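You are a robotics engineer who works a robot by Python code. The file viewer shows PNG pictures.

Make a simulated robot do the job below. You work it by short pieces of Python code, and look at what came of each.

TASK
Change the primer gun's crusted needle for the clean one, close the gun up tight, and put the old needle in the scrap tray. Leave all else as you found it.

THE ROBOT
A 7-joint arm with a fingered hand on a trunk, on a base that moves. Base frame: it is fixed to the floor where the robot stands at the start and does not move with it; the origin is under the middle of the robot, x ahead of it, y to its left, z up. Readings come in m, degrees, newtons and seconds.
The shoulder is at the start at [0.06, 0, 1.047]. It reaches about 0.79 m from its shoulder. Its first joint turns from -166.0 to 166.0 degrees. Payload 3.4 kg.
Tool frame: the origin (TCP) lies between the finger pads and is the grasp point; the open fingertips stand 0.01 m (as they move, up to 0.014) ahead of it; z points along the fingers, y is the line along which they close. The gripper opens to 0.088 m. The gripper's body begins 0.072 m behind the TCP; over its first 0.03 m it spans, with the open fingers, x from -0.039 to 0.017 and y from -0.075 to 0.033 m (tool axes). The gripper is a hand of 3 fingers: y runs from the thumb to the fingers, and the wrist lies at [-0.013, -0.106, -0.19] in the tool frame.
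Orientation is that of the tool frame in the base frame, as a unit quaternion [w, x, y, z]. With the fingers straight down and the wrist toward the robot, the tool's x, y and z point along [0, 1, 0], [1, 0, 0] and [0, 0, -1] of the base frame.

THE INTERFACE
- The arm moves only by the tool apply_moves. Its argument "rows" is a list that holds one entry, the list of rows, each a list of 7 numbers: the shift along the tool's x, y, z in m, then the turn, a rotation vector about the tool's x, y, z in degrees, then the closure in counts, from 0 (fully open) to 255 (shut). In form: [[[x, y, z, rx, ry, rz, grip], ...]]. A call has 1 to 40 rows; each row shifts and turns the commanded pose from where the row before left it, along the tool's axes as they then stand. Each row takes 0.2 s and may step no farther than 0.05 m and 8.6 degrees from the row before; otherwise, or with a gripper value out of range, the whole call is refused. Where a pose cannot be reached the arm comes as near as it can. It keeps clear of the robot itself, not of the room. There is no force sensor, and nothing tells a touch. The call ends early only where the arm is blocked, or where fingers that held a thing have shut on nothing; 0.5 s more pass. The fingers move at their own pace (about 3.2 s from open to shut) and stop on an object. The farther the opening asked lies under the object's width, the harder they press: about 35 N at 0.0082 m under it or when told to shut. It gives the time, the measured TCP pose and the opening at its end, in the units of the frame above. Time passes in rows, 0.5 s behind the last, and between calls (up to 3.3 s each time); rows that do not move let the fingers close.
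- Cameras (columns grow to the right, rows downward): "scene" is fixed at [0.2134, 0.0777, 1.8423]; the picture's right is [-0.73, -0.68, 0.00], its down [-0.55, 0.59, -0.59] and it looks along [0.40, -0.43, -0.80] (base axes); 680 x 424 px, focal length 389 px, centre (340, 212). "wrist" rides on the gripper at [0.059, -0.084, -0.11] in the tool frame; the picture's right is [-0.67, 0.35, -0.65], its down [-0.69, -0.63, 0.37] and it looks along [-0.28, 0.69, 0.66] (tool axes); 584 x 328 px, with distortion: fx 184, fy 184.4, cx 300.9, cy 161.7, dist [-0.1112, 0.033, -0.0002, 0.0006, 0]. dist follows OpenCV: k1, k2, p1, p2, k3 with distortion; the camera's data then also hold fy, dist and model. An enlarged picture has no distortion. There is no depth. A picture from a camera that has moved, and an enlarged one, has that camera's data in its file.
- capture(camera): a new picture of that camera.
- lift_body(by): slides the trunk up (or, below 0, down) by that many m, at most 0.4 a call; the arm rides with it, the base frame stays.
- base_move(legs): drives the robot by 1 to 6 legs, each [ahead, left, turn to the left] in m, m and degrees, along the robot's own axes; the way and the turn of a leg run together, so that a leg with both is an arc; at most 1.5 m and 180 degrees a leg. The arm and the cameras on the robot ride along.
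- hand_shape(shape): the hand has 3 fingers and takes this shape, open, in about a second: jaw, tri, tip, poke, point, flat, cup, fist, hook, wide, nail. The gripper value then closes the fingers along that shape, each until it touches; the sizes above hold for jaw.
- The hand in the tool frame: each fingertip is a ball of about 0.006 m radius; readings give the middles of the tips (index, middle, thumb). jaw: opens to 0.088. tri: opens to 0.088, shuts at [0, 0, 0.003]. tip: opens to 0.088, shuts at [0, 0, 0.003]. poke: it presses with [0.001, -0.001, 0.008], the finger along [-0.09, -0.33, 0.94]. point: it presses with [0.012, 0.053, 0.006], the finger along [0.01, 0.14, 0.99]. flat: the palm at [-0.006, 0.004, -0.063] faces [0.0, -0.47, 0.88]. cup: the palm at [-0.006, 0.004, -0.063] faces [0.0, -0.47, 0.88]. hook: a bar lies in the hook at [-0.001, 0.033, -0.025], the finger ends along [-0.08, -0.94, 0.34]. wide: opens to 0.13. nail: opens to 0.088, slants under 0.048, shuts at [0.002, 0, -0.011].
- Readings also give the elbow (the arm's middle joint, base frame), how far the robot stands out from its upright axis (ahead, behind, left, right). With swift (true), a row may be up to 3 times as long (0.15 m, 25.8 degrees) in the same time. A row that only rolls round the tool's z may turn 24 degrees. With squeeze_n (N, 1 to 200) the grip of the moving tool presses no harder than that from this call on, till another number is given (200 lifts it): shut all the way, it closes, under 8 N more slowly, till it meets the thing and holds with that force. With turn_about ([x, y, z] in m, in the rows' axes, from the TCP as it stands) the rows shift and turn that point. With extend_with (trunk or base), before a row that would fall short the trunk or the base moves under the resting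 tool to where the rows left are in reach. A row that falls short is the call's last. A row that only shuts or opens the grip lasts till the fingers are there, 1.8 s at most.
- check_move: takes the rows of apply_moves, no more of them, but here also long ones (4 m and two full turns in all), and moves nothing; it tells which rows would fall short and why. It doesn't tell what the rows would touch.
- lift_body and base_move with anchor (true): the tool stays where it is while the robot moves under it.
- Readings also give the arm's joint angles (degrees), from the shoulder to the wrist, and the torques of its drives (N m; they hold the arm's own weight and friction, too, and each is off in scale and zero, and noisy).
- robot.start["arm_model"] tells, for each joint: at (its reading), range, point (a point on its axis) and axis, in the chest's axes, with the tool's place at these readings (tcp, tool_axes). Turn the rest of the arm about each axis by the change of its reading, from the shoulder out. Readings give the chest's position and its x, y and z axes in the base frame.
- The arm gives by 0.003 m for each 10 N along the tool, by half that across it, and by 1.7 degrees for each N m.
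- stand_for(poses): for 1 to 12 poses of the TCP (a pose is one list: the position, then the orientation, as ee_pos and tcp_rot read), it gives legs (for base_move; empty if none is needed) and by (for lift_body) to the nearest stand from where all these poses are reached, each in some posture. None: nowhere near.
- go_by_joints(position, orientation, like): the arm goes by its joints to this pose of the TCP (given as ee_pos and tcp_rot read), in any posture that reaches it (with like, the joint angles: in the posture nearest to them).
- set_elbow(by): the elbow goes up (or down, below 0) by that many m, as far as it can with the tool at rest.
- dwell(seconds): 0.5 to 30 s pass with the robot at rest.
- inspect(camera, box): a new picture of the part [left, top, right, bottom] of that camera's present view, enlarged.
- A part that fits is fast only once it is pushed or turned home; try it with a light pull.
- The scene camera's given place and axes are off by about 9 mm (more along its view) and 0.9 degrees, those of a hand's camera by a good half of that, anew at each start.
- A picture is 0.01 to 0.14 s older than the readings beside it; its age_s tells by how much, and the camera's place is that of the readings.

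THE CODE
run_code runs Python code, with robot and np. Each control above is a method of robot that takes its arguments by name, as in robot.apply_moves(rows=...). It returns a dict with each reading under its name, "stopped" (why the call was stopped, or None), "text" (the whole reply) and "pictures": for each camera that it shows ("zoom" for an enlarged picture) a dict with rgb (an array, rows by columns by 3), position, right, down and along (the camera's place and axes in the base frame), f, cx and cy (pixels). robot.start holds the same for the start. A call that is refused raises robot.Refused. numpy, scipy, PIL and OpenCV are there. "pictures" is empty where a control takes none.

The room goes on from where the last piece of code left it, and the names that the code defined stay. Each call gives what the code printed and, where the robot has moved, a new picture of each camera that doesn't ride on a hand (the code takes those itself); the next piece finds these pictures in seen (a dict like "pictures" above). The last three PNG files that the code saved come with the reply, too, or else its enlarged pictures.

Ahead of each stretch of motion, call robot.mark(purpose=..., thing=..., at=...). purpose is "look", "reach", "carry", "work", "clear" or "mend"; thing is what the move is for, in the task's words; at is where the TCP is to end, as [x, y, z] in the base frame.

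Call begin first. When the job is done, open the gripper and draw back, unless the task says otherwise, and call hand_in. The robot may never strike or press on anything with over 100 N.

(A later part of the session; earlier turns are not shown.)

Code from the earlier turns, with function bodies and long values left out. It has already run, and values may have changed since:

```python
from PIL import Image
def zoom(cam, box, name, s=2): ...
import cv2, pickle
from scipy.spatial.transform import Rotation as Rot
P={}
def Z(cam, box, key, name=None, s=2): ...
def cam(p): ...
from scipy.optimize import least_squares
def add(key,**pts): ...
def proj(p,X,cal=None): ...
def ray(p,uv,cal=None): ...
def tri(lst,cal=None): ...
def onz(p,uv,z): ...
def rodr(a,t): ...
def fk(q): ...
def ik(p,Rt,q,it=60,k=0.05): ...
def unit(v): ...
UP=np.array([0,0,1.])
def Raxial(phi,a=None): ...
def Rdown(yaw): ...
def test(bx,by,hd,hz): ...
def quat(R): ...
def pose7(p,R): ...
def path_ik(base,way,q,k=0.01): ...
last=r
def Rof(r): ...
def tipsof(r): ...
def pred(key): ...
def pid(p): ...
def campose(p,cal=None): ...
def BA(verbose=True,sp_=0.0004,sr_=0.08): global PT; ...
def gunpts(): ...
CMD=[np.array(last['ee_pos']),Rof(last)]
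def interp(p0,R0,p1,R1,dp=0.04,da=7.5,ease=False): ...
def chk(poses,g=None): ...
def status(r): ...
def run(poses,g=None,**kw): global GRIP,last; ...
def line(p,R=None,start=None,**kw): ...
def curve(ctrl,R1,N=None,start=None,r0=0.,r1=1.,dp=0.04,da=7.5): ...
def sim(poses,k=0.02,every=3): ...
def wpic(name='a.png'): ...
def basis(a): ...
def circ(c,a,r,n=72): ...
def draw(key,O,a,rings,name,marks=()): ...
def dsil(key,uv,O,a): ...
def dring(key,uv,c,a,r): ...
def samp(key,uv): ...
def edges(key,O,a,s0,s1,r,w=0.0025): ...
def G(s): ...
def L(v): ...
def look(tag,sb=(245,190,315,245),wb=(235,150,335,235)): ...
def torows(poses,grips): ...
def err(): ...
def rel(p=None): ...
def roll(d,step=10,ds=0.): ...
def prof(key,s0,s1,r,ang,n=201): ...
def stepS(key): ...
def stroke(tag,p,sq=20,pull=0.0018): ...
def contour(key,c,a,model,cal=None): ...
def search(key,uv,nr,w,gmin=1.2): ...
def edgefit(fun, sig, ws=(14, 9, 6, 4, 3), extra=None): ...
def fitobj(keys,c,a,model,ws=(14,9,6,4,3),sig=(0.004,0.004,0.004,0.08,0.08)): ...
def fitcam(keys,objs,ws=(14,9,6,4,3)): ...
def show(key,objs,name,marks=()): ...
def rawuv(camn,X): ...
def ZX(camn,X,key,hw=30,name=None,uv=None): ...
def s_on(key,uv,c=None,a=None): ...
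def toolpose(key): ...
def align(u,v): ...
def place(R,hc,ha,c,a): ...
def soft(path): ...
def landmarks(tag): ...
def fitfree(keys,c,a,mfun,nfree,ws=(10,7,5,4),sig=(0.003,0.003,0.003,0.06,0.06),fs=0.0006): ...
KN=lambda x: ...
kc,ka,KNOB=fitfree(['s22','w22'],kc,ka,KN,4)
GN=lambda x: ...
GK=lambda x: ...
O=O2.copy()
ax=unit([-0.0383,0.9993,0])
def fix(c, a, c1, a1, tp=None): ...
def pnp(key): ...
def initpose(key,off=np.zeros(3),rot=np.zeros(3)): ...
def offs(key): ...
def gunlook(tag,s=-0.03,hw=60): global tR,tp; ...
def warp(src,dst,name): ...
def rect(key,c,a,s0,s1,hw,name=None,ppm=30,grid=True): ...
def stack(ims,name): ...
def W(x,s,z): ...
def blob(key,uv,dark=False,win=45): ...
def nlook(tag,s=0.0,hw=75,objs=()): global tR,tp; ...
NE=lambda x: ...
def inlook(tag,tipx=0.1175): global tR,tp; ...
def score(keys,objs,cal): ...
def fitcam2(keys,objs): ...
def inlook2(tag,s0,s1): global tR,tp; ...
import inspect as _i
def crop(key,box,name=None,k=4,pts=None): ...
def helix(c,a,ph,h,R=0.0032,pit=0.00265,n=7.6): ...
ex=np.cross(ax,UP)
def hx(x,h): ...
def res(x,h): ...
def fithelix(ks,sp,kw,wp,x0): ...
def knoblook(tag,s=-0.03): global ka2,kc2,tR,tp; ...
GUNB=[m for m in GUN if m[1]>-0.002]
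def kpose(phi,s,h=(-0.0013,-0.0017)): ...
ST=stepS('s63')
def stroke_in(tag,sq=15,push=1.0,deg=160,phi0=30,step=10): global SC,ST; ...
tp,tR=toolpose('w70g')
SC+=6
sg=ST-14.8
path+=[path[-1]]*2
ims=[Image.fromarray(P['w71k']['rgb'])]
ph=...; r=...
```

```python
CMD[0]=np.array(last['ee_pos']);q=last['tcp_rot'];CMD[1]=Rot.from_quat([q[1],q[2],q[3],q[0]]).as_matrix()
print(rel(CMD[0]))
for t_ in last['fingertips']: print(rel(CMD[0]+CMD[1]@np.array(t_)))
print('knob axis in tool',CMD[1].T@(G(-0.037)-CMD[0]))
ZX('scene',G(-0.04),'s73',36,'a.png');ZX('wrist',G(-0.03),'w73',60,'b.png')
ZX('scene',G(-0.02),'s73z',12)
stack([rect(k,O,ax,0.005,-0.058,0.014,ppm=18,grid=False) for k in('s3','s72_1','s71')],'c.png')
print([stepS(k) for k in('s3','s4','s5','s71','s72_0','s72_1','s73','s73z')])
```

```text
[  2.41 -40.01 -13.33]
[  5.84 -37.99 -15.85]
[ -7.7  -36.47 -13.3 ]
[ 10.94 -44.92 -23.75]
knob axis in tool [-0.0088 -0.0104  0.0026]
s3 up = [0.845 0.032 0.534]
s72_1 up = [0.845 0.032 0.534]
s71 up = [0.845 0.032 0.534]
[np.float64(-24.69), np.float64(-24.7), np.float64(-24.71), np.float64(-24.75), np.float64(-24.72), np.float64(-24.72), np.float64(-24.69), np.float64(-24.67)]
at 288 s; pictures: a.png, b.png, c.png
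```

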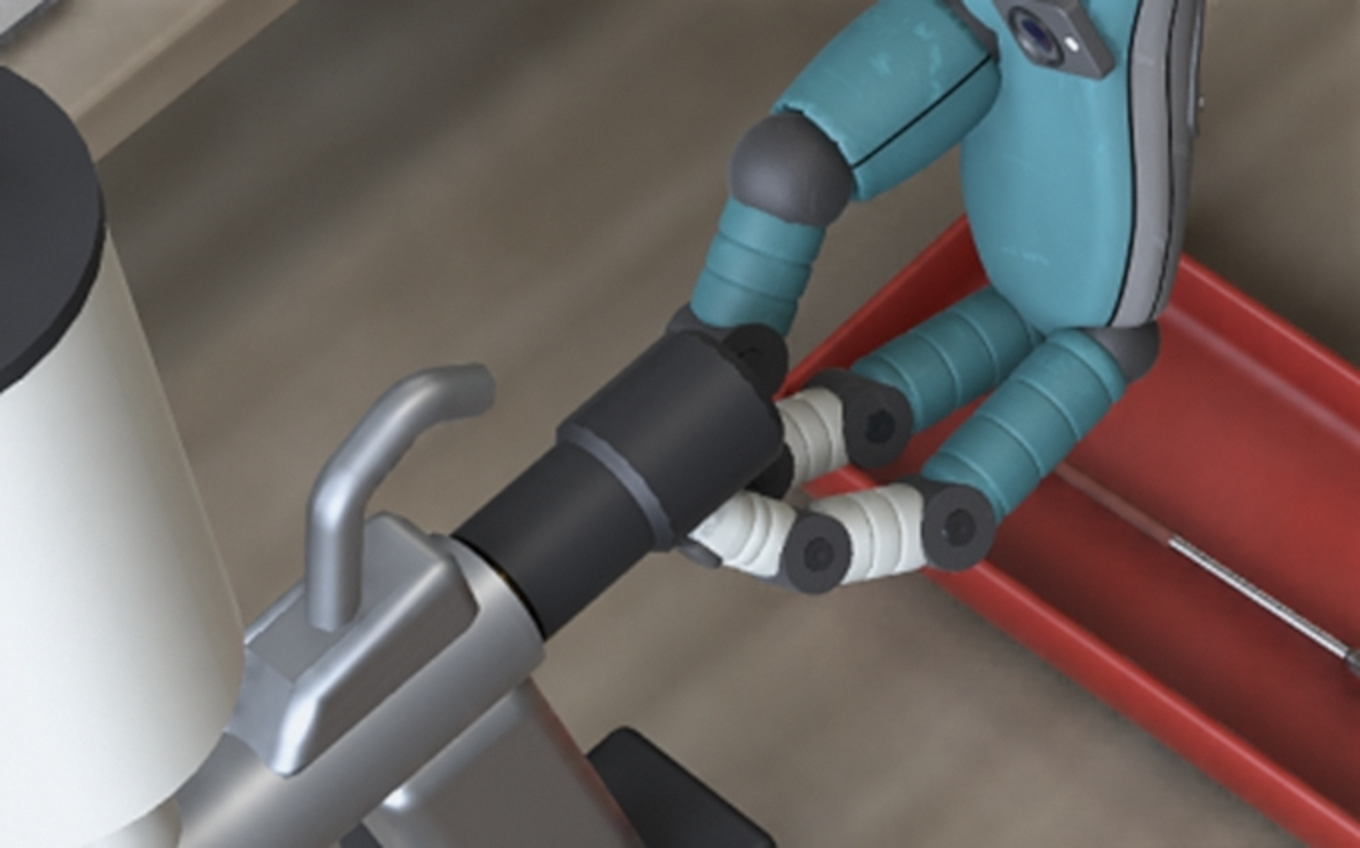

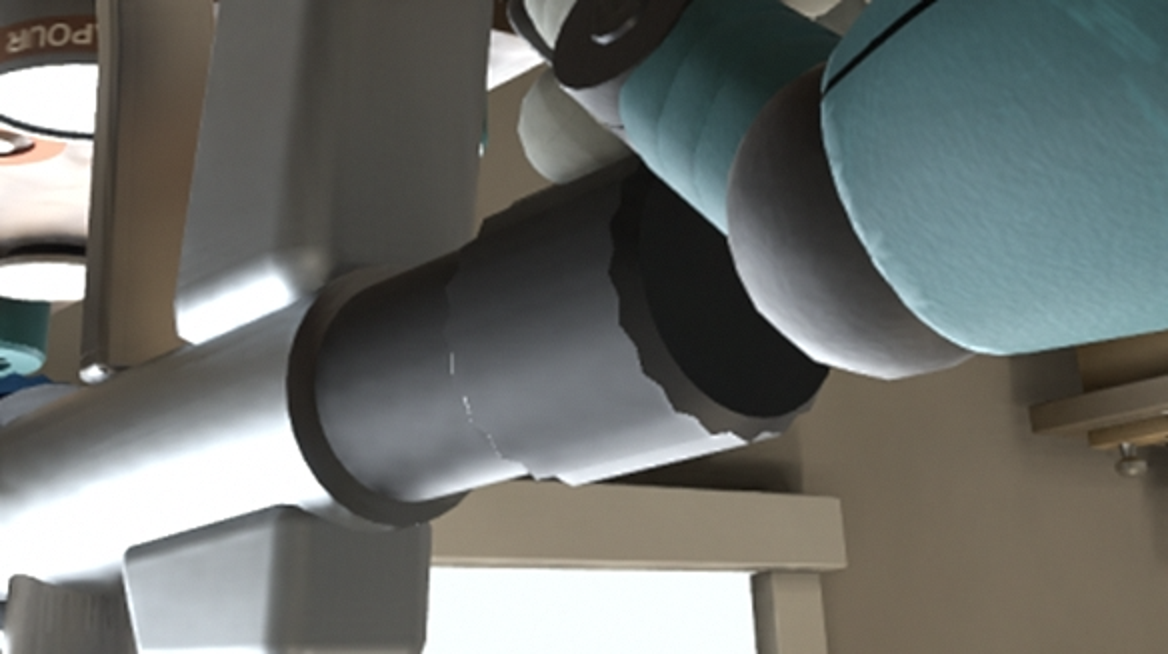

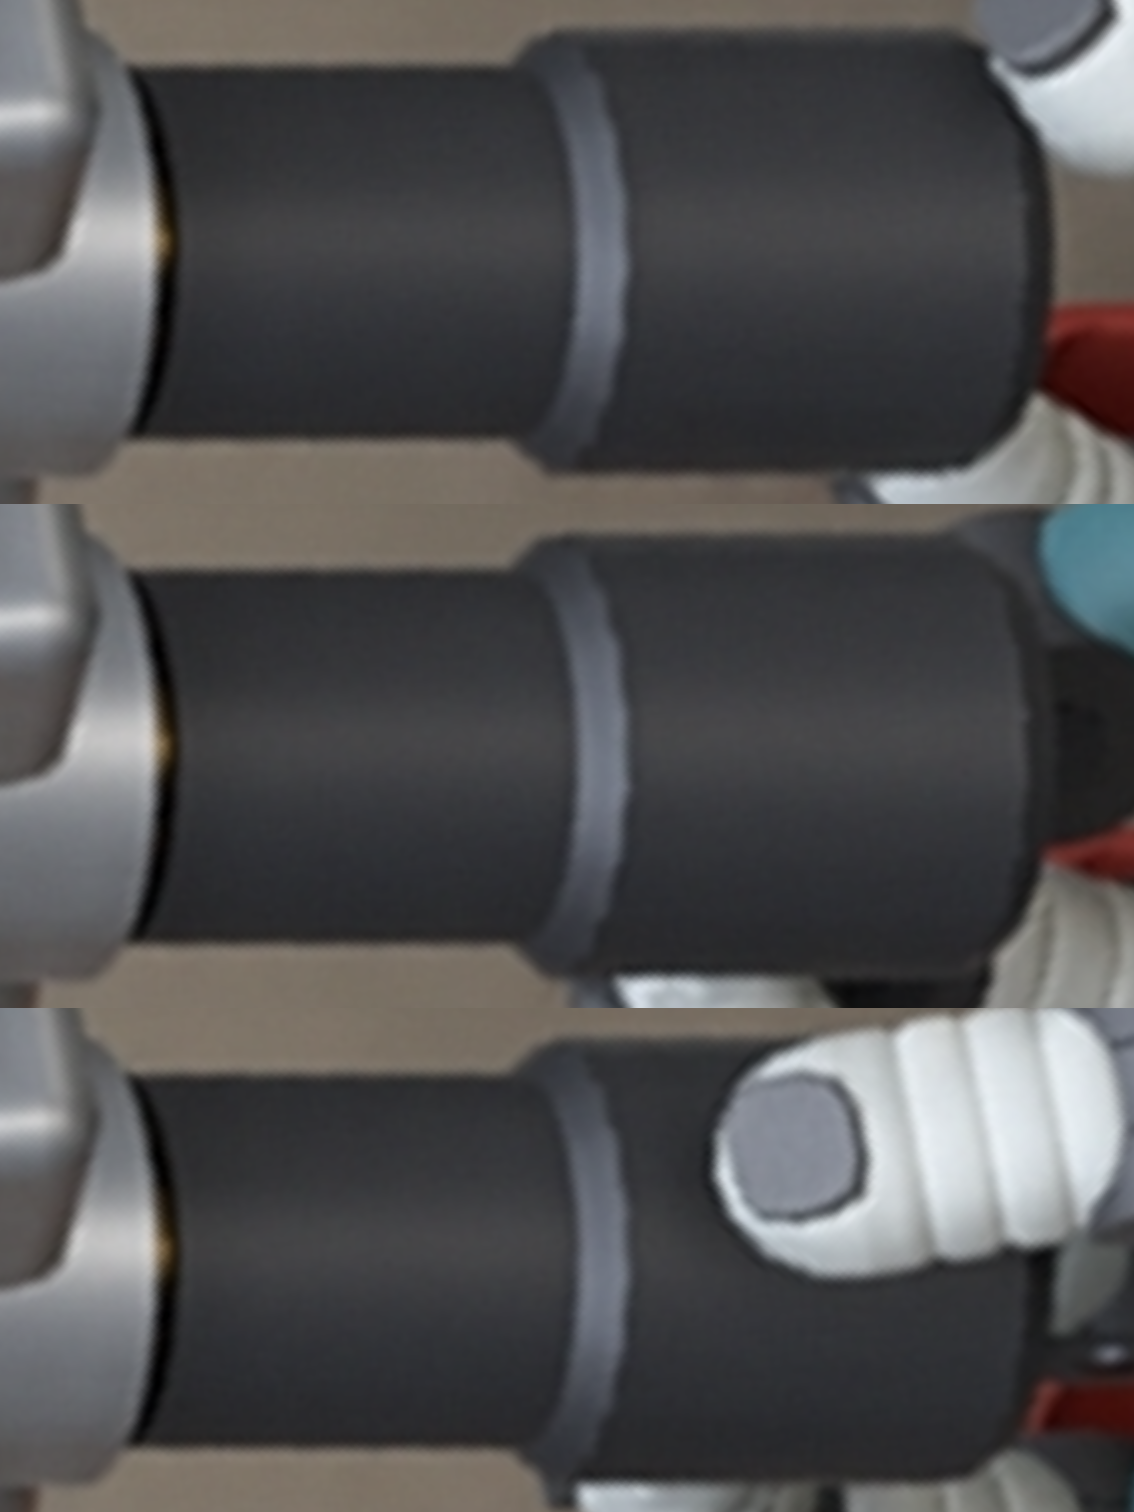

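```python
from scipy.ndimage import map_coordinates,gaussian_filter
for i in range(4): Z('scene',[245,190,315,245],'s73r%d'%i,'a.png')
def samp(key,S,Rr,TH):
    X=O+S[...,None]*ax+Rr[...,None]*(np.sin(TH)[...,None]*ex+np.cos(TH)[...,None]*UP)
    uv=proj(key,X)/P[key]['s']-0.5;g=gaussian_filter(P[key]['rgb'].astype(float).mean(2),0.7)
    return map_coordinates(g,[uv[...,1],uv[...,0]],order=3)
def reg(key,ref,s0,s1,r):
    S,TH=np.meshgrid(np.arange(s0,s1,0.0001),np.radians(np.arange(-80,20,0.7)));Rr=np.full(S.shape,r);I0=samp(ref,S,Rr,TH).ravel()
    def f(d):
        I=samp(key,S+d[0]*1e-3,Rr,TH).ravel();A=np.c_[I,np.ones_like(I),TH.ravel(),I*TH.ravel()];return A@np.linalg.lstsq(A,I0,rcond=None)[0]-I0
    s=least_squares(f,[0.01],diff_step=None,x_scale=0.05);return round(s.x[0],3),round(s.fun.std(),2)
for k in('s4','s5','s70','s71','s72_0','s72_1','s73r0','s73r1','s73r2','s73r3'):
    print(k,'step',reg(k,'s3',-0.028,-0.021,0.0113),'mouth',reg(k,'s3',-0.003,-0.0004,0.0104),'body',reg(k,'s3',-0.0004,0.002,0.01235))
ims=[]
for k in('s3','s4','s71','s72_0','s72_1','s73r0'):
    TH,S=np.meshgrid(np.radians(np.arange(-90,30,0.1)),np.arange(-0.028,-0.022,0.00004));I=samp(k,S,np.full(S.shape,0.0122),TH)
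    lo,hi=np.percentile(I,[2,99]);ims.append(Image.fromarray(np.clip((I-lo)/(hi-lo)*255,0,255).astype('u1')).convert('RGB'))
stack(ims,'c.png')
```

```text
s4 step (np.float64(-0.017), np.float64(0.88)) mouth (np.float64(-0.005), np.float64(1.05)) body (np.float64(-0.006), np.float64(0.7))
s5 step (np.float64(-0.016), np.float64(0.99)) mouth (np.float64(-0.004), np.float64(1.1)) body (np.float64(-0.003), np.float64(0.74))
s70 step (np.float64(-0.503), np.float64(2.86)) mouth (np.float64(-0.108), np.float64(8.7)) body (np.float64(-0.012), np.float64(4.3))
s71 step (np.float64(-0.062), np.float64(1.61)) mouth (np.float64(-0.004), np.float64(1.34)) body (np.float64(-0.0), np.float64(0.71))
s72_0 step (np.float64(-0.021), np.float64(1.99)) mouth (np.float64(-0.004), np.float64(0.91)) body (np.float64(-0.005), np.float64(0.74))
s72_1 step (np.float64(-0.026), np.float64(1.7)) mouth (np.float64(-0.004), np.float64(0.74)) body (np.float64(-0.002), np.float64(0.66))
s73r0 step (np.float64(-0.024), np.float64(1.73)) mouth (np.float64(-0.004), np.float64(0.73)) body (np.float64(-0.002), np.float64(0.7))
s73r1 step (np.float64(-0.026), np.float64(1.63)) mouth (np.float64(-0.005), np.float64(0.7)) body (np.float64(-0.002), np.float64(0.64))
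s73r2 step (np.float64(-0.024), np.float64(1.67)) mouth (np.float64(-0.003), np.float64(0.68)) body (np.float64(-0.001), np.float64(0.7))
s73r3 step (np.float64(-0.026), np.float64(1.67)) mouth (np.float64(-0.003), np.float64(0.71)) body (np.float64(-0.002), np.float64(0.67))
at 288 s; pictures: a.png, c.png
```

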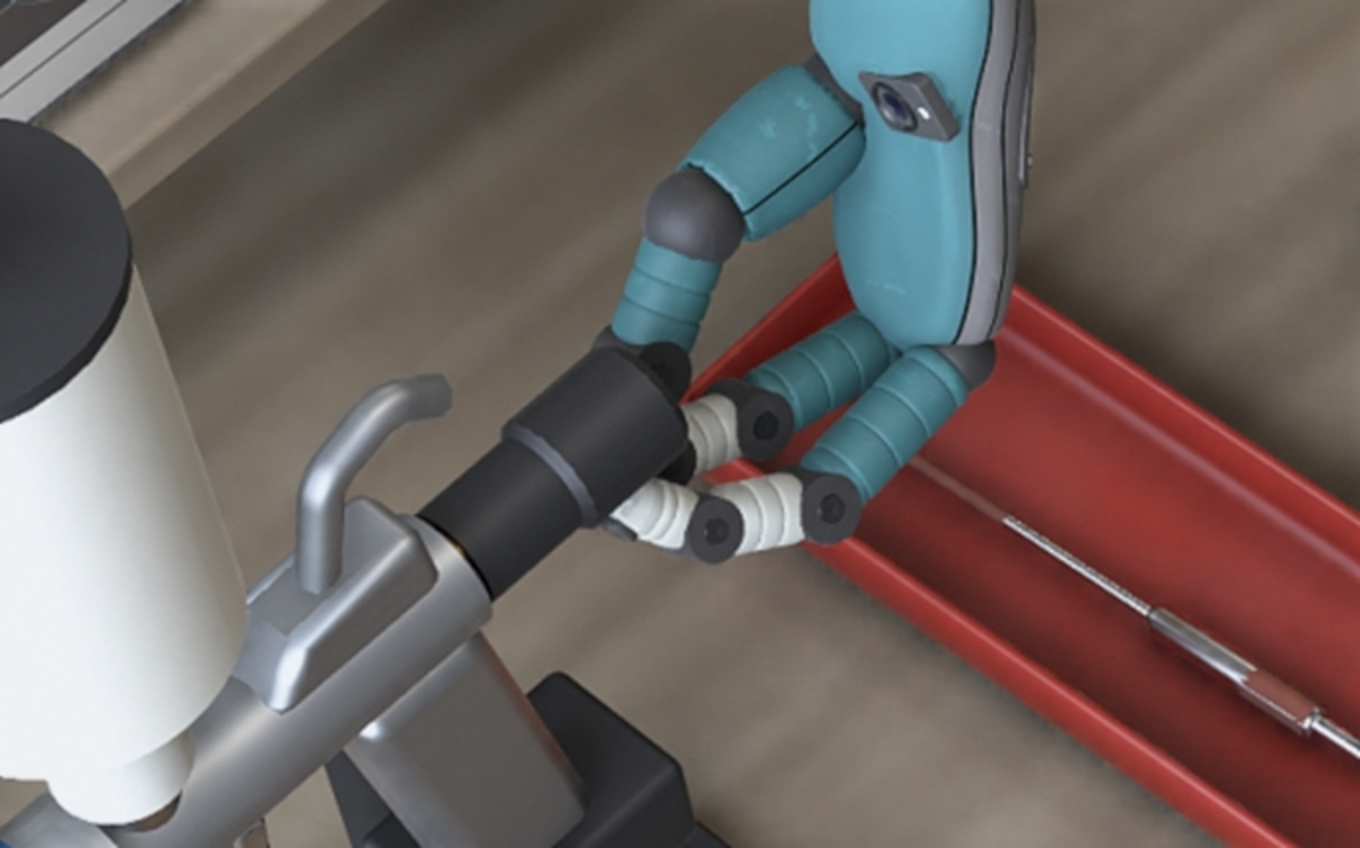

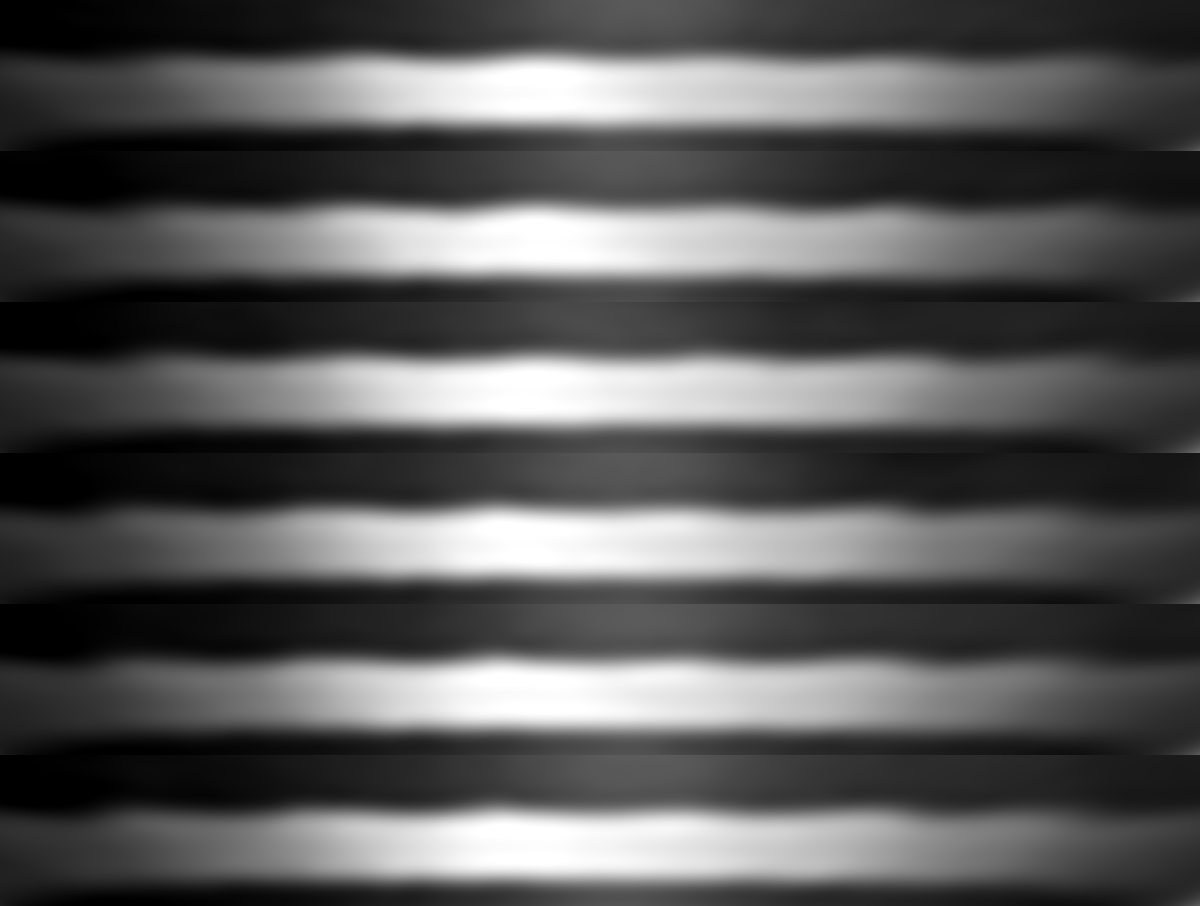

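```python
robot.mark(purpose='mend',thing="primer gun's rear knob",at=L(kpose(-5,-40)[0]))
p0,R0=CMD
pa=p0+ex*0.002-UP*0.0035-ax*0.0005
path=[(pa,R0),(pa-ax*0.008,R0),(pa-ax*0.02,R0)]
pb,Rb=kpose(24,-68);path+=[(pb-UP*0.011+ex*0.002,Rb)]
for ph,dz in((18,7),(12,4),(6,2),(0,0.7),(-5,0)):
    pb,Rb=kpose(ph,-68);path.append((pb-UP*dz*1e-3,Rb))
g=[255]*3+[135]*(len(path)-3)
chk(path,g)
r=run(path,g,squeeze_n=12)
ZX('scene',G(-0.04),'s74',36,'a.png');ZX('wrist',G(-0.015),'w74',60);initpose('w74',np.array(last['ee_pos'])-CMD[0],np.radians([-0.3,0,0]))
KT=[(O,ax,GUNB),(G(-0.0009),ax,KNOB)]
fitcam2(['w74'],KT);tp,tR=toolpose('w74');print(rel(tp),offs('w74'),tR.T@(G(-0.065)-tp),tR.T@ax);show('w74',KT,'b.png')
Z('scene',[245,190,315,245],'s74r','c.png');print(reg('s74r','s4',-0.028,-0.021,0.0113))
```

```text
every row is in reach
fingertips at the last pose, as now bent (base frame): [[0.785, -0.285, 0.962], [0.772, -0.284, 0.956], [0.794, -0.292, 0.958]]
t 290.7 stop None pos [0.7805, -0.2886, 0.9617] err mm [-0.4 -0.8  3.4] deg [ 0.41 -0.34 -0.23] open 0.0419 
  q [4.9, 31.5, 18.6, 88.4, 51.2, 59.7, 69.0] tau [0.89, -10.66, 1.38, -4.74, 0.5, 0.09, -0.07] 
  tips [[0.0043, 0.0258, 0.0035], [-0.0102, 0.0268, 0.0031], [0.0, -0.0281, 0.002]] chest [0.2615, -0.5524, 0.9768]
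Traceback (most recent call last):
  File "code112", line 13, in <module>
    fitcam2(['w74'],KT);tp,tR=toolpose('w74');print(rel(tp),offs('w74'),tR.T@(G(-0.065)-tp),tR.T@ax);show('w74',KT,'b.png')
    ~~~~~~~^^^^^^^^^^^^
  File "code76", line 11, in fitcam2
    g=np.arange(-0.003,0.00301,0.00025);best=max((score(keys,objs,{**CAL,d:x0+np.r_[i*b1+j*b2,0,0,0]}),i,j) for i in g for j in g)
                                             ~~~^^^^^^^^^^^^^^^^^^^^^^^^^^^^^^^^^^^^^^^^^^^^^^^^^^^^^^^^^^^^^^^^^^^^^^^^^^^^^^^^^^
  File "code76", line 11, in <genexpr>
    g=np.arange(-0.003,0.00301,0.00025);best=max((score(keys,objs,{**CAL,d:x0+np.r_[i*b1+j*b2,0,0,0]}),i,j) for i in g for j in g)
                                                  ~~~~~^^^^^^^^^^^^^^^^^^^^^^^^^^^^^^^^^^^^^^^^^^^^^^^
  File "code76", line 7, in score
    S+=np.sqrt(np.linalg.norm(samp(k,uv+2*nr)-samp(k,uv-2*nr),axis=1))[ok].sum()
                              ~~~~^^^^^^^^^^^
TypeError: samp() missing 2 required positional arguments: 'Rr' and 'TH'
at 291 s; pictures: scene, a.png
```

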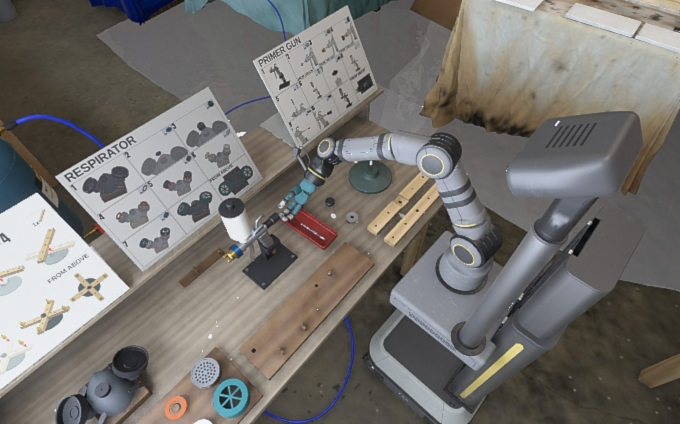

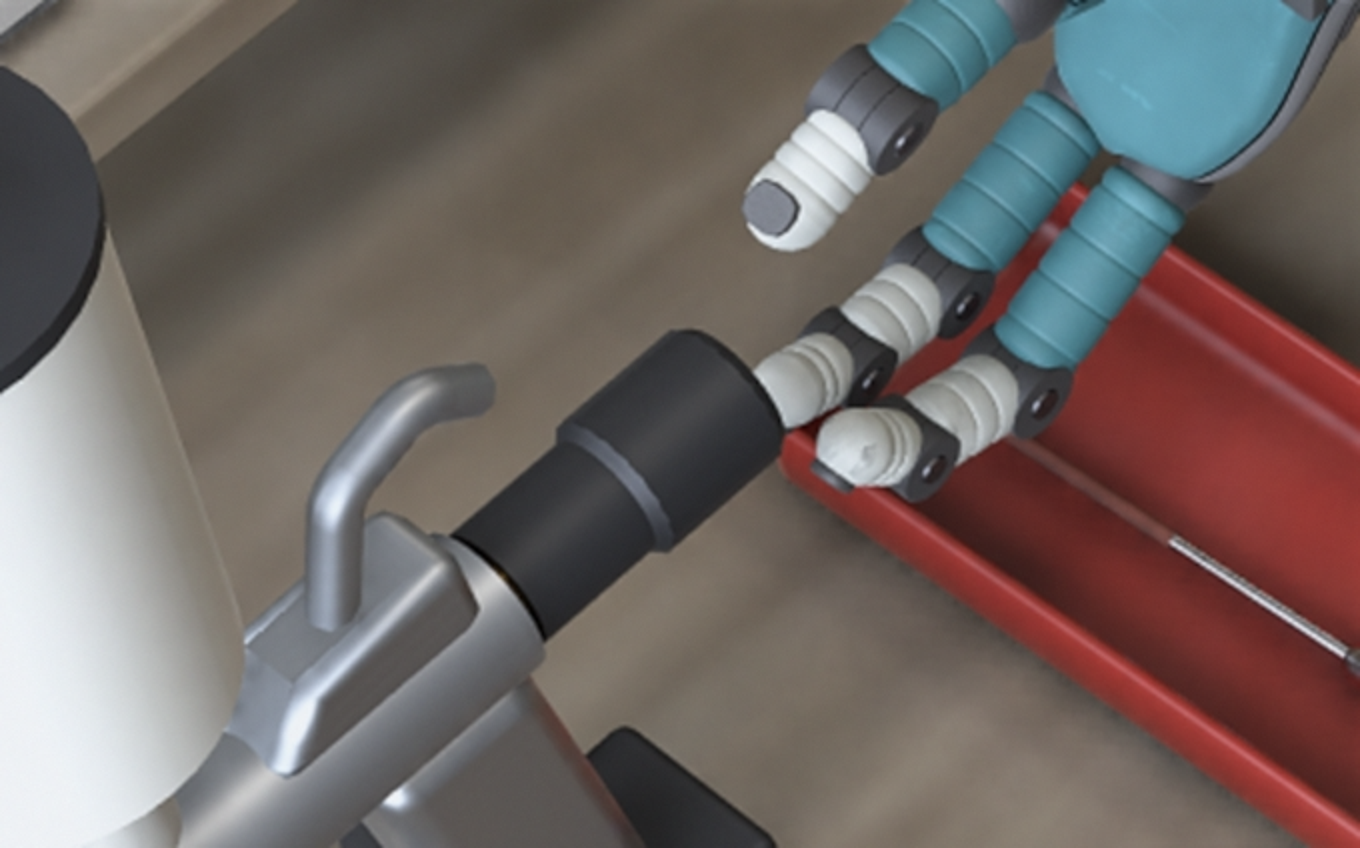

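```python
sampc=samp
exec(_i.getsource(reg).replace('samp(','sampc('))
def samp(k,uv):
    p=P[k];u=(np.asarray(uv)/p['s']-0.5).astype('f4');sh=u.shape[:-1];u=u.reshape(1,-1,2)
    if 'f32' not in p: p['f32']=p['rgb'].astype('f4')
    return cv2.remap(p['f32'],u[...,0],u[...,1],cv2.INTER_LINEAR).reshape(*sh,3)
fitcam2(['w74'],KT);tp,tR=toolpose('w74');print(rel(tp),offs('w74'),tR.T@(G(-0.065)-tp),tR.T@ax);show('w74',KT,'b.png')
Z('scene',[245,190,315,245],'s74r','c.png');print(reg('s74r','s4',-0.028,-0.021,0.0113))
def knurl(k):
    th=np.radians(np.arange(-77,13,0.25));TH,S=np.meshgrid(th,np.arange(-0.0264,-0.0254,0.00005));I=sampc(k,S,np.full(S.shape,0.0122),TH).mean(0)
    b=np.polyval(np.polyfit(th,I,4),th);A=np.c_[np.vander(th,5),(b-b.min()*0.8)*np.cos(20*th),(b-b.min()*0.8)*np.sin(20*th)];c=np.linalg.lstsq(A,I,rcond=None)[0]
    return round(float(np.degrees(np.arctan2(c[-1],c[-2]))/20),2)
print([(k,knurl(k)) for k in('s3','s4','s5','s70','s71a','s71','s72_0','s72_1','s73r0','s73r1','s74r')])
```

```text
  fit inliers 95 / 184 sd [0.0002 0.0003 0.0004 0.002  0.0016 0.002 ]
  poff [-0.0018  0.001  -0.0005  0.0006  0.0103  0.0028]
[  1.11 -67.43   3.02] (array([-0.0007,  0.0005,  0.0049]), array([-0.0024,  0.0001, -0.0012])) [-0.0014  0.0029  0.0024] [-0.001  -0.0025  1.    ]
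(np.float64(-0.009), np.float64(1.75))
[('s3', -0.06), ('s4', -0.09), ('s5', -0.17), ('s70', 3.45), ('s71a', 4.44), ('s71', -0.55), ('s72_0', -3.9), ('s72_1', -3.83), ('s73r0', -3.82), ('s73r1', -3.71), ('s74r', -3.92)]
at 291 s; pictures: b.png, c.png
```

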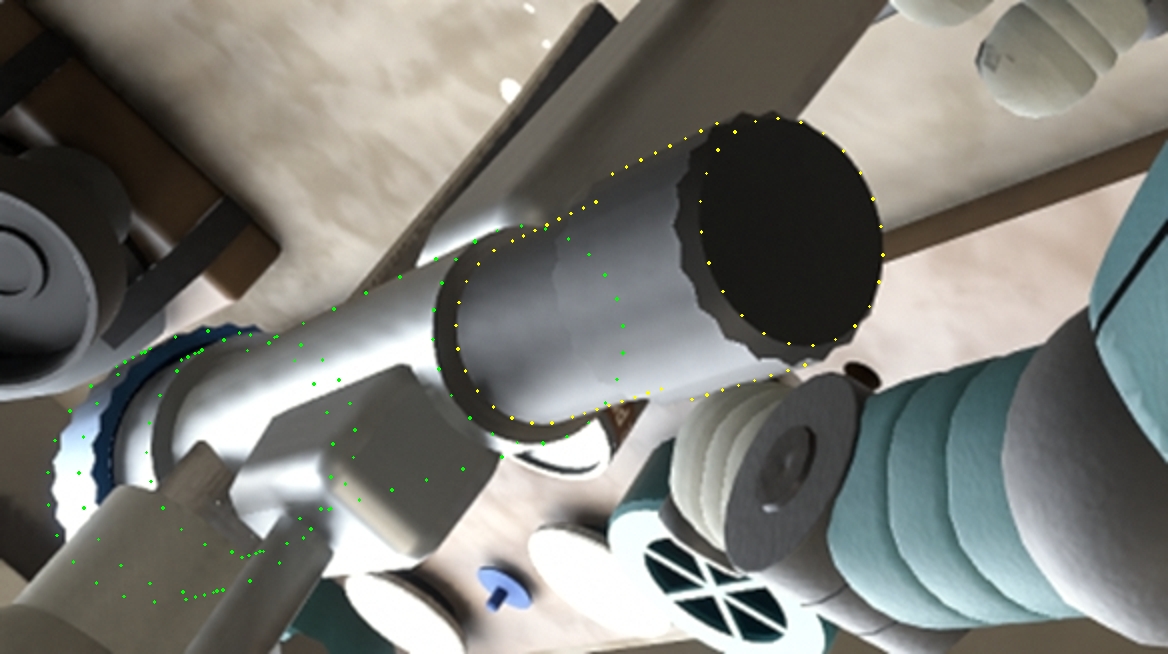

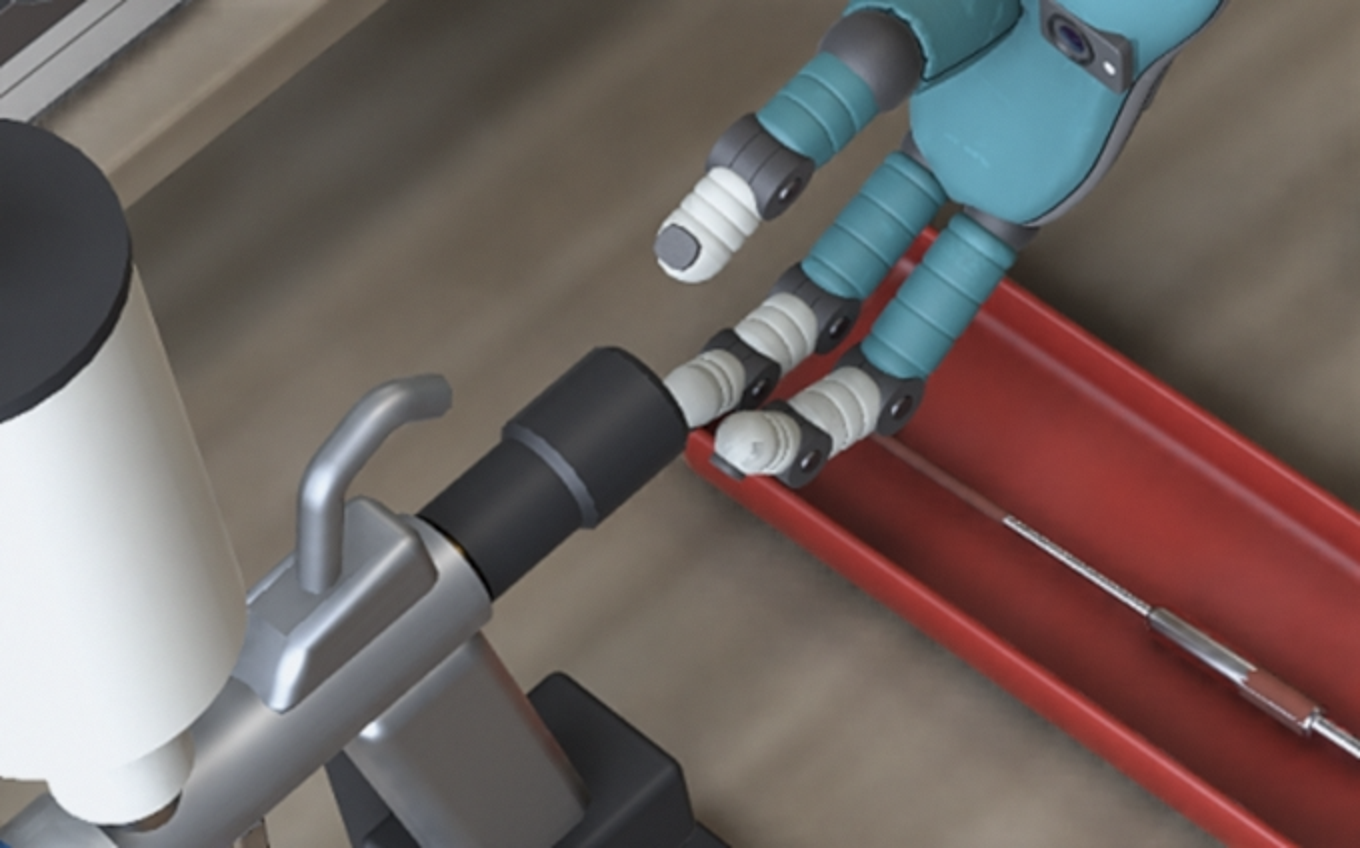

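```python
o_=offs('w74')[0];CMD[0]=CMD[0]+o_-np.array([-0.0004,0.0005,0.0003])
robot.mark(purpose='work',thing="primer gun's rear knob",at=L(kpose(10,-39)[0]))
hh=(-0.0006,-0.0017)
path=soft(line(*kpose(-5,-39,hh),dp=0.009));path+=[path[-1]]*2
r=run(path,[135]*(len(path)-1)+[255],squeeze_n=24)
assert r['stopped'] is None and 0.011<r['opening']<0.024
look('75a');print(knurl('s75a'))
r=run([kpose(-5+4*i,-39,hh) for i in range(1,5)])
look('75');print(knurl('s75'),reg('s75','s4',-0.028,-0.021,0.0113))
```

```text
t 294.7 stop None pos [0.7803, -0.2588, 0.9567] err mm [ 1.2  0.  -1.5] deg [ 0.33 -0.42 -0.32] open 0.0156 
  q [1.7, 32.8, 19.4, 87.4, 51.4, 56.3, 70.9] tau [-0.41, -9.21, 1.43, -3.23, -0.24, 1.23, -0.16] 
  tips [[0.0043, 0.0105, 0.0021], [-0.0107, 0.0099, 0.0033], [0.0003, -0.0182, 0.0019]] chest [0.262, -0.5522, 0.9768]
-3.97
t 296.2 stop None pos [0.781, -0.2593, 0.9557] err mm [ 2.4 -0.4 -2.4] deg [ 0.19 -0.69 -0.34] open 0.0137 
  q [-0.8, 38.7, 16.8, 77.3, 47.4, 68.6, 87.5] tau [0.19, -10.46, 1.43, -3.76, 0.04, 1.36, -0.03] 
  tips [[0.0009, 0.0114, 0.0024], [-0.0076, 0.0114, 0.003], [-0.0042, -0.0177, 0.0015]] chest [0.2615, -0.551, 0.9772]
-4.02 (np.float64(-0.003), np.float64(1.76))
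at 296 s; pictures: scene, a.png, b.png
```

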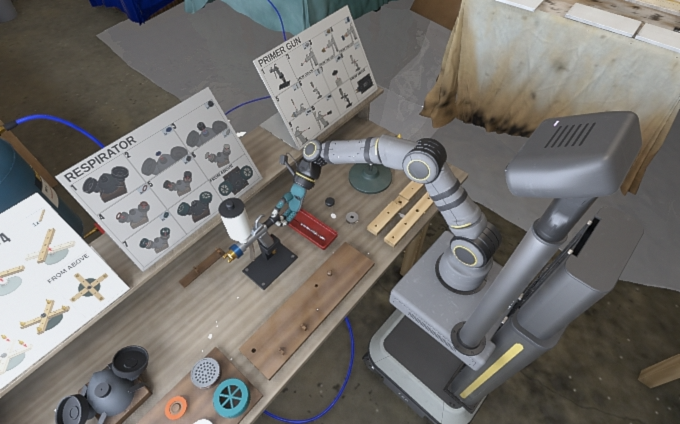

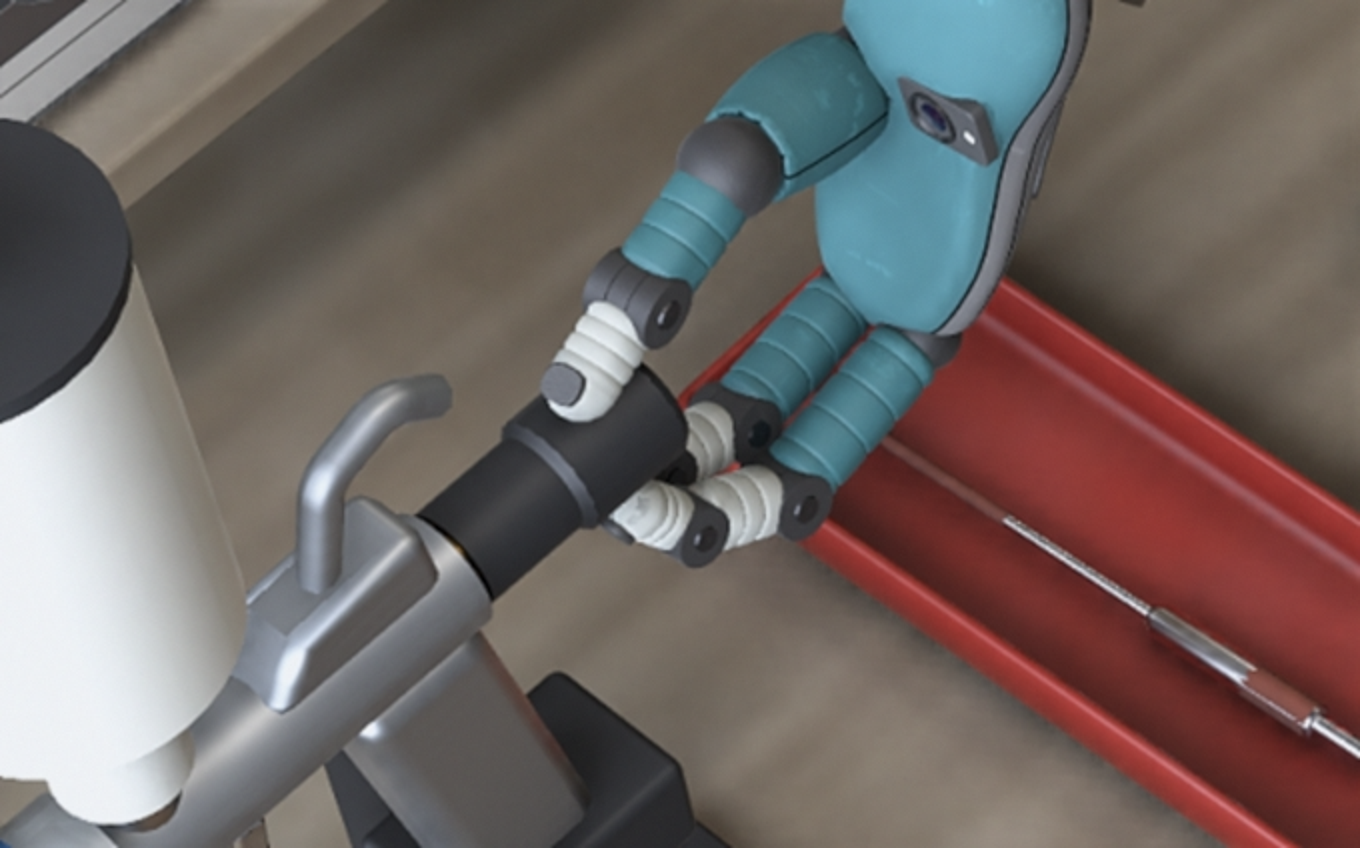

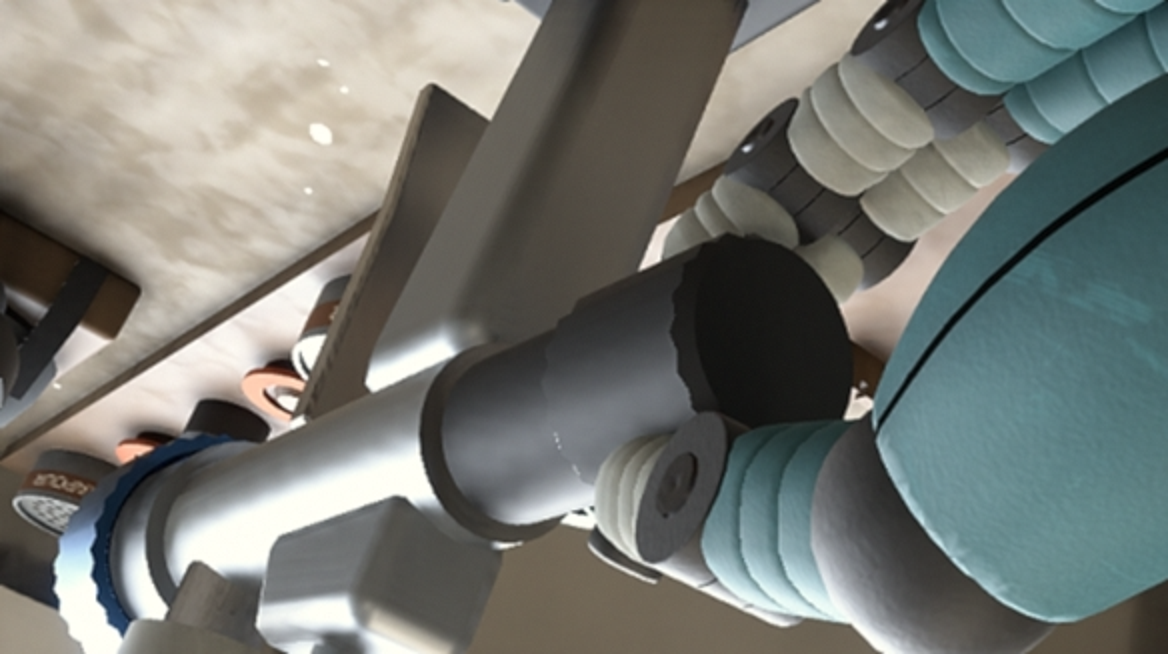

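```python
def knurl2(k):
    d=(stepS(k)+24.7)*1e-3
    th=np.radians(np.arange(-77,13,0.25));TH,S=np.meshgrid(th,np.arange(-0.0264,-0.0254,0.00005)+d);I=sampc(k,S,np.full(S.shape,0.0122),TH).mean(0)
    b=np.polyval(np.polyfit(th,I,4),th);A=np.c_[np.vander(th,5),(b-b.min()*0.8)*np.cos(20*th),(b-b.min()*0.8)*np.sin(20*th)];c=np.linalg.lstsq(A,I,rcond=None)[0]
    return float(np.degrees(np.arctan2(c[-1],c[-2]))/20)
def reg2(k):
    S,TH=np.meshgrid(np.arange(-0.028,-0.021,0.0001),np.radians(np.arange(-77,13,0.7)));Rr=np.full(S.shape,0.0113);I0=sampc('s4',S,Rr,TH).ravel()
    def f(d):
        I=sampc(k,S+d[0]*1e-3,Rr,TH).ravel();A=np.c_[I,np.ones_like(I),TH.ravel(),I*TH.ravel()];return A@np.linalg.lstsq(A,I0,rcond=None)[0]-I0
    return least_squares(f,[stepS(k)+24.7+1e-3],x_scale=0.05).x[0]
for k in ['s4','s5','s6','s7','s8','s9','s10','s11','s12','s13','s14','s15','s16','s17','s18','s19','s62','s63','s64a','s64','s65a','s65','s66','s67','s68','s69','s70','s71a','s71','s72_0','s72_1','s74r','s75a','s75']:
    a=reg2(k)*360;ph=knurl2(k);ang=ph+18*round((a-ph)/18);print(k,'axial deg %.1f  knurl %.1f  diff %.1f'%(a,ang,ang-a),P[k]['r']['fingertips'] if k in('s5','s6') else '')
```

```text
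s4 axial deg 0.0  knurl -0.1  diff -0.1 
s5 axial deg 0.6  knurl -0.2  diff -0.8 [[0.0062, 0.0156, 0.0035], [-0.009, 0.0118, 0.0028], [0.0001, -0.0143, 0.002]]
s6 axial deg -165.2  knurl -160.2  diff 5.0 [[0.0037, 0.0146, 0.0022], [-0.0102, 0.0118, 0.0024], [-0.0006, -0.0154, 0.0023]]
s7 axial deg -165.9  knurl -159.0  diff 6.8 
s8 axial deg -164.3  knurl -160.0  diff 4.3 
s9 axial deg -163.8  knurl -160.1  diff 3.7 
s10 axial deg -162.2  knurl -160.1  diff 2.1 
s11 axial deg -328.6  knurl -320.3  diff 8.3 
s12 axial deg -456.6  knurl -449.1  diff 7.5 
s13 axial deg -467.9  knurl -459.4  diff 8.5 
s14 axial deg -615.9  knurl -614.2  diff 1.7 
s15 axial deg -777.8  knurl -772.2  diff 5.6 
s16 axial deg -937.3  knurl -933.3  diff 4.0 
s17 axial deg -1094.0  knurl -1090.2  diff 3.8 
s18 axial deg -1251.9  knurl -1252.2  diff -0.3 
s19 axial deg -1411.1  knurl -1411.1  diff -0.1 
s62 axial deg -1397.1  knurl -1389.9  diff 7.2 
s63 axial deg -1283.4  knurl -1286.4  diff -3.0 
s64a axial deg -1282.5  knurl -1284.5  diff -1.9 
s64 axial deg -1121.8  knurl -1124.4  diff -2.5 
s65a axial deg -1122.6  knurl -1123.9  diff -1.3 
s65 axial deg -967.3  knurl -966.1  diff 1.3 
s66 axial deg -798.2  knurl -799.3  diff -1.2 
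s67 axial deg -644.8  knurl -646.9  diff -2.1 
s68 axial deg -490.1  knurl -490.5  diff -0.4 
s69 axial deg -332.5  knurl -330.7  diff 1.9 
s70 axial deg -178.1  knurl -176.7  diff 1.4 
s71a axial deg -171.7  knurl -175.5  diff -3.8 
s71 axial deg -15.8  knurl -18.5  diff -2.8 
s72_0 axial deg -0.8  knurl -3.9  diff -3.1 
s72_1 axial deg -2.1  knurl -3.8  diff -1.7 
s74r axial deg -2.4  knurl -3.9  diff -1.5 
s75a axial deg 1.0  knurl -4.0  diff -5.0 
s75 axial deg -0.2  knurl -4.0  diff -3.8
at 296 s; pictures: none, as the robot has not moved
```

```python
robot.mark(purpose='work',thing="primer gun's rear knob",at=L(CMD[0]-ax*0.002))
r=run(line(CMD[0]-ax*0.002,dp=0.001),squeeze_n=14)
look('76');print(knurl('s76'),reg('s76','s4',-0.028,-0.021,0.0113))
assert r['stopped'] is None and abs(stepS('s76')+24.7)<0.1
p0,R0=CMD;pe=G(-0.15)+UP*0.04-ex*0.05
robot.mark(purpose='clear',thing="primer gun's rear knob",at=L(pe))
path=[(p0.copy(),R0.copy())]+line(p0-ax*0.03,dp=0.015);path+=soft(curve([p0-ax*0.08,pe],Raxial(-10),start=path[-1],dp=0.03))
g=[125]*3+[60]*(len(path)-3);chk(path,g)
r=run(path,g)
Z('scene',[245,190,315,245],'s77','a.png');print(knurl('s77'),reg('s77','s4',-0.028,-0.021,0.0113))
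Z('scene',[200,170,380,282],'s77w','b.png')
s0_=robot.start['pictures']['scene']['rgb'];s1_=robot.capture(camera='scene')['pictures']['scene']['rgb']
stack([Image.fromarray(i).resize((1190,742),Image.BICUBIC) for i in(s0_,s1_)],'c.png')
```

```text
t 297.1 stop None pos [0.7775, -0.2602, 0.9572] err mm [-1.2  0.7 -0.9] deg [ 0.54 -0.6  -0.13] open 0.0136 
  q [-0.4, 38.5, 17.0, 77.6, 47.6, 69.0, 87.2] tau [2.33, -10.8, -0.43, -4.55, 0.06, -0.12, 0.08] 
  tips [[0.0056, 0.0121, 0.0031], [-0.0088, 0.0101, 0.0025], [-0.0008, -0.0178, 0.0021]] chest [0.2614, -0.5518, 0.9773]
-3.76 (np.float64(-0.008), np.float64(1.72))
every row is in reach
fingertips at the last pose, as now bent (base frame): [[0.74, -0.368, 0.987], [0.725, -0.369, 0.987], [0.728, -0.37, 1.016]]
t 300.4 stop None pos [0.7316, -0.3737, 0.9993] err mm [-0.6 -2.  -0.9] deg [ 0.24 -0.13 -0.3 ] open 0.0663 
  q [16.6, 14.8, 16.5, 104.7, 55.2, 67.8, 56.9] tau [0.24, -7.46, 0.43, -5.21, 0.39, 0.32, -0.01] 
  tips [[0.0056, 0.0394, 0.0048], [-0.0102, 0.0388, 0.0034], [-0.0007, -0.0394, 0.0011]] chest [0.2614, -0.5534, 0.9768]
-4.02 (np.float64(-0.01), np.float64(1.74))
at 300 s; pictures: scene, a.png, b.png, c.png
```

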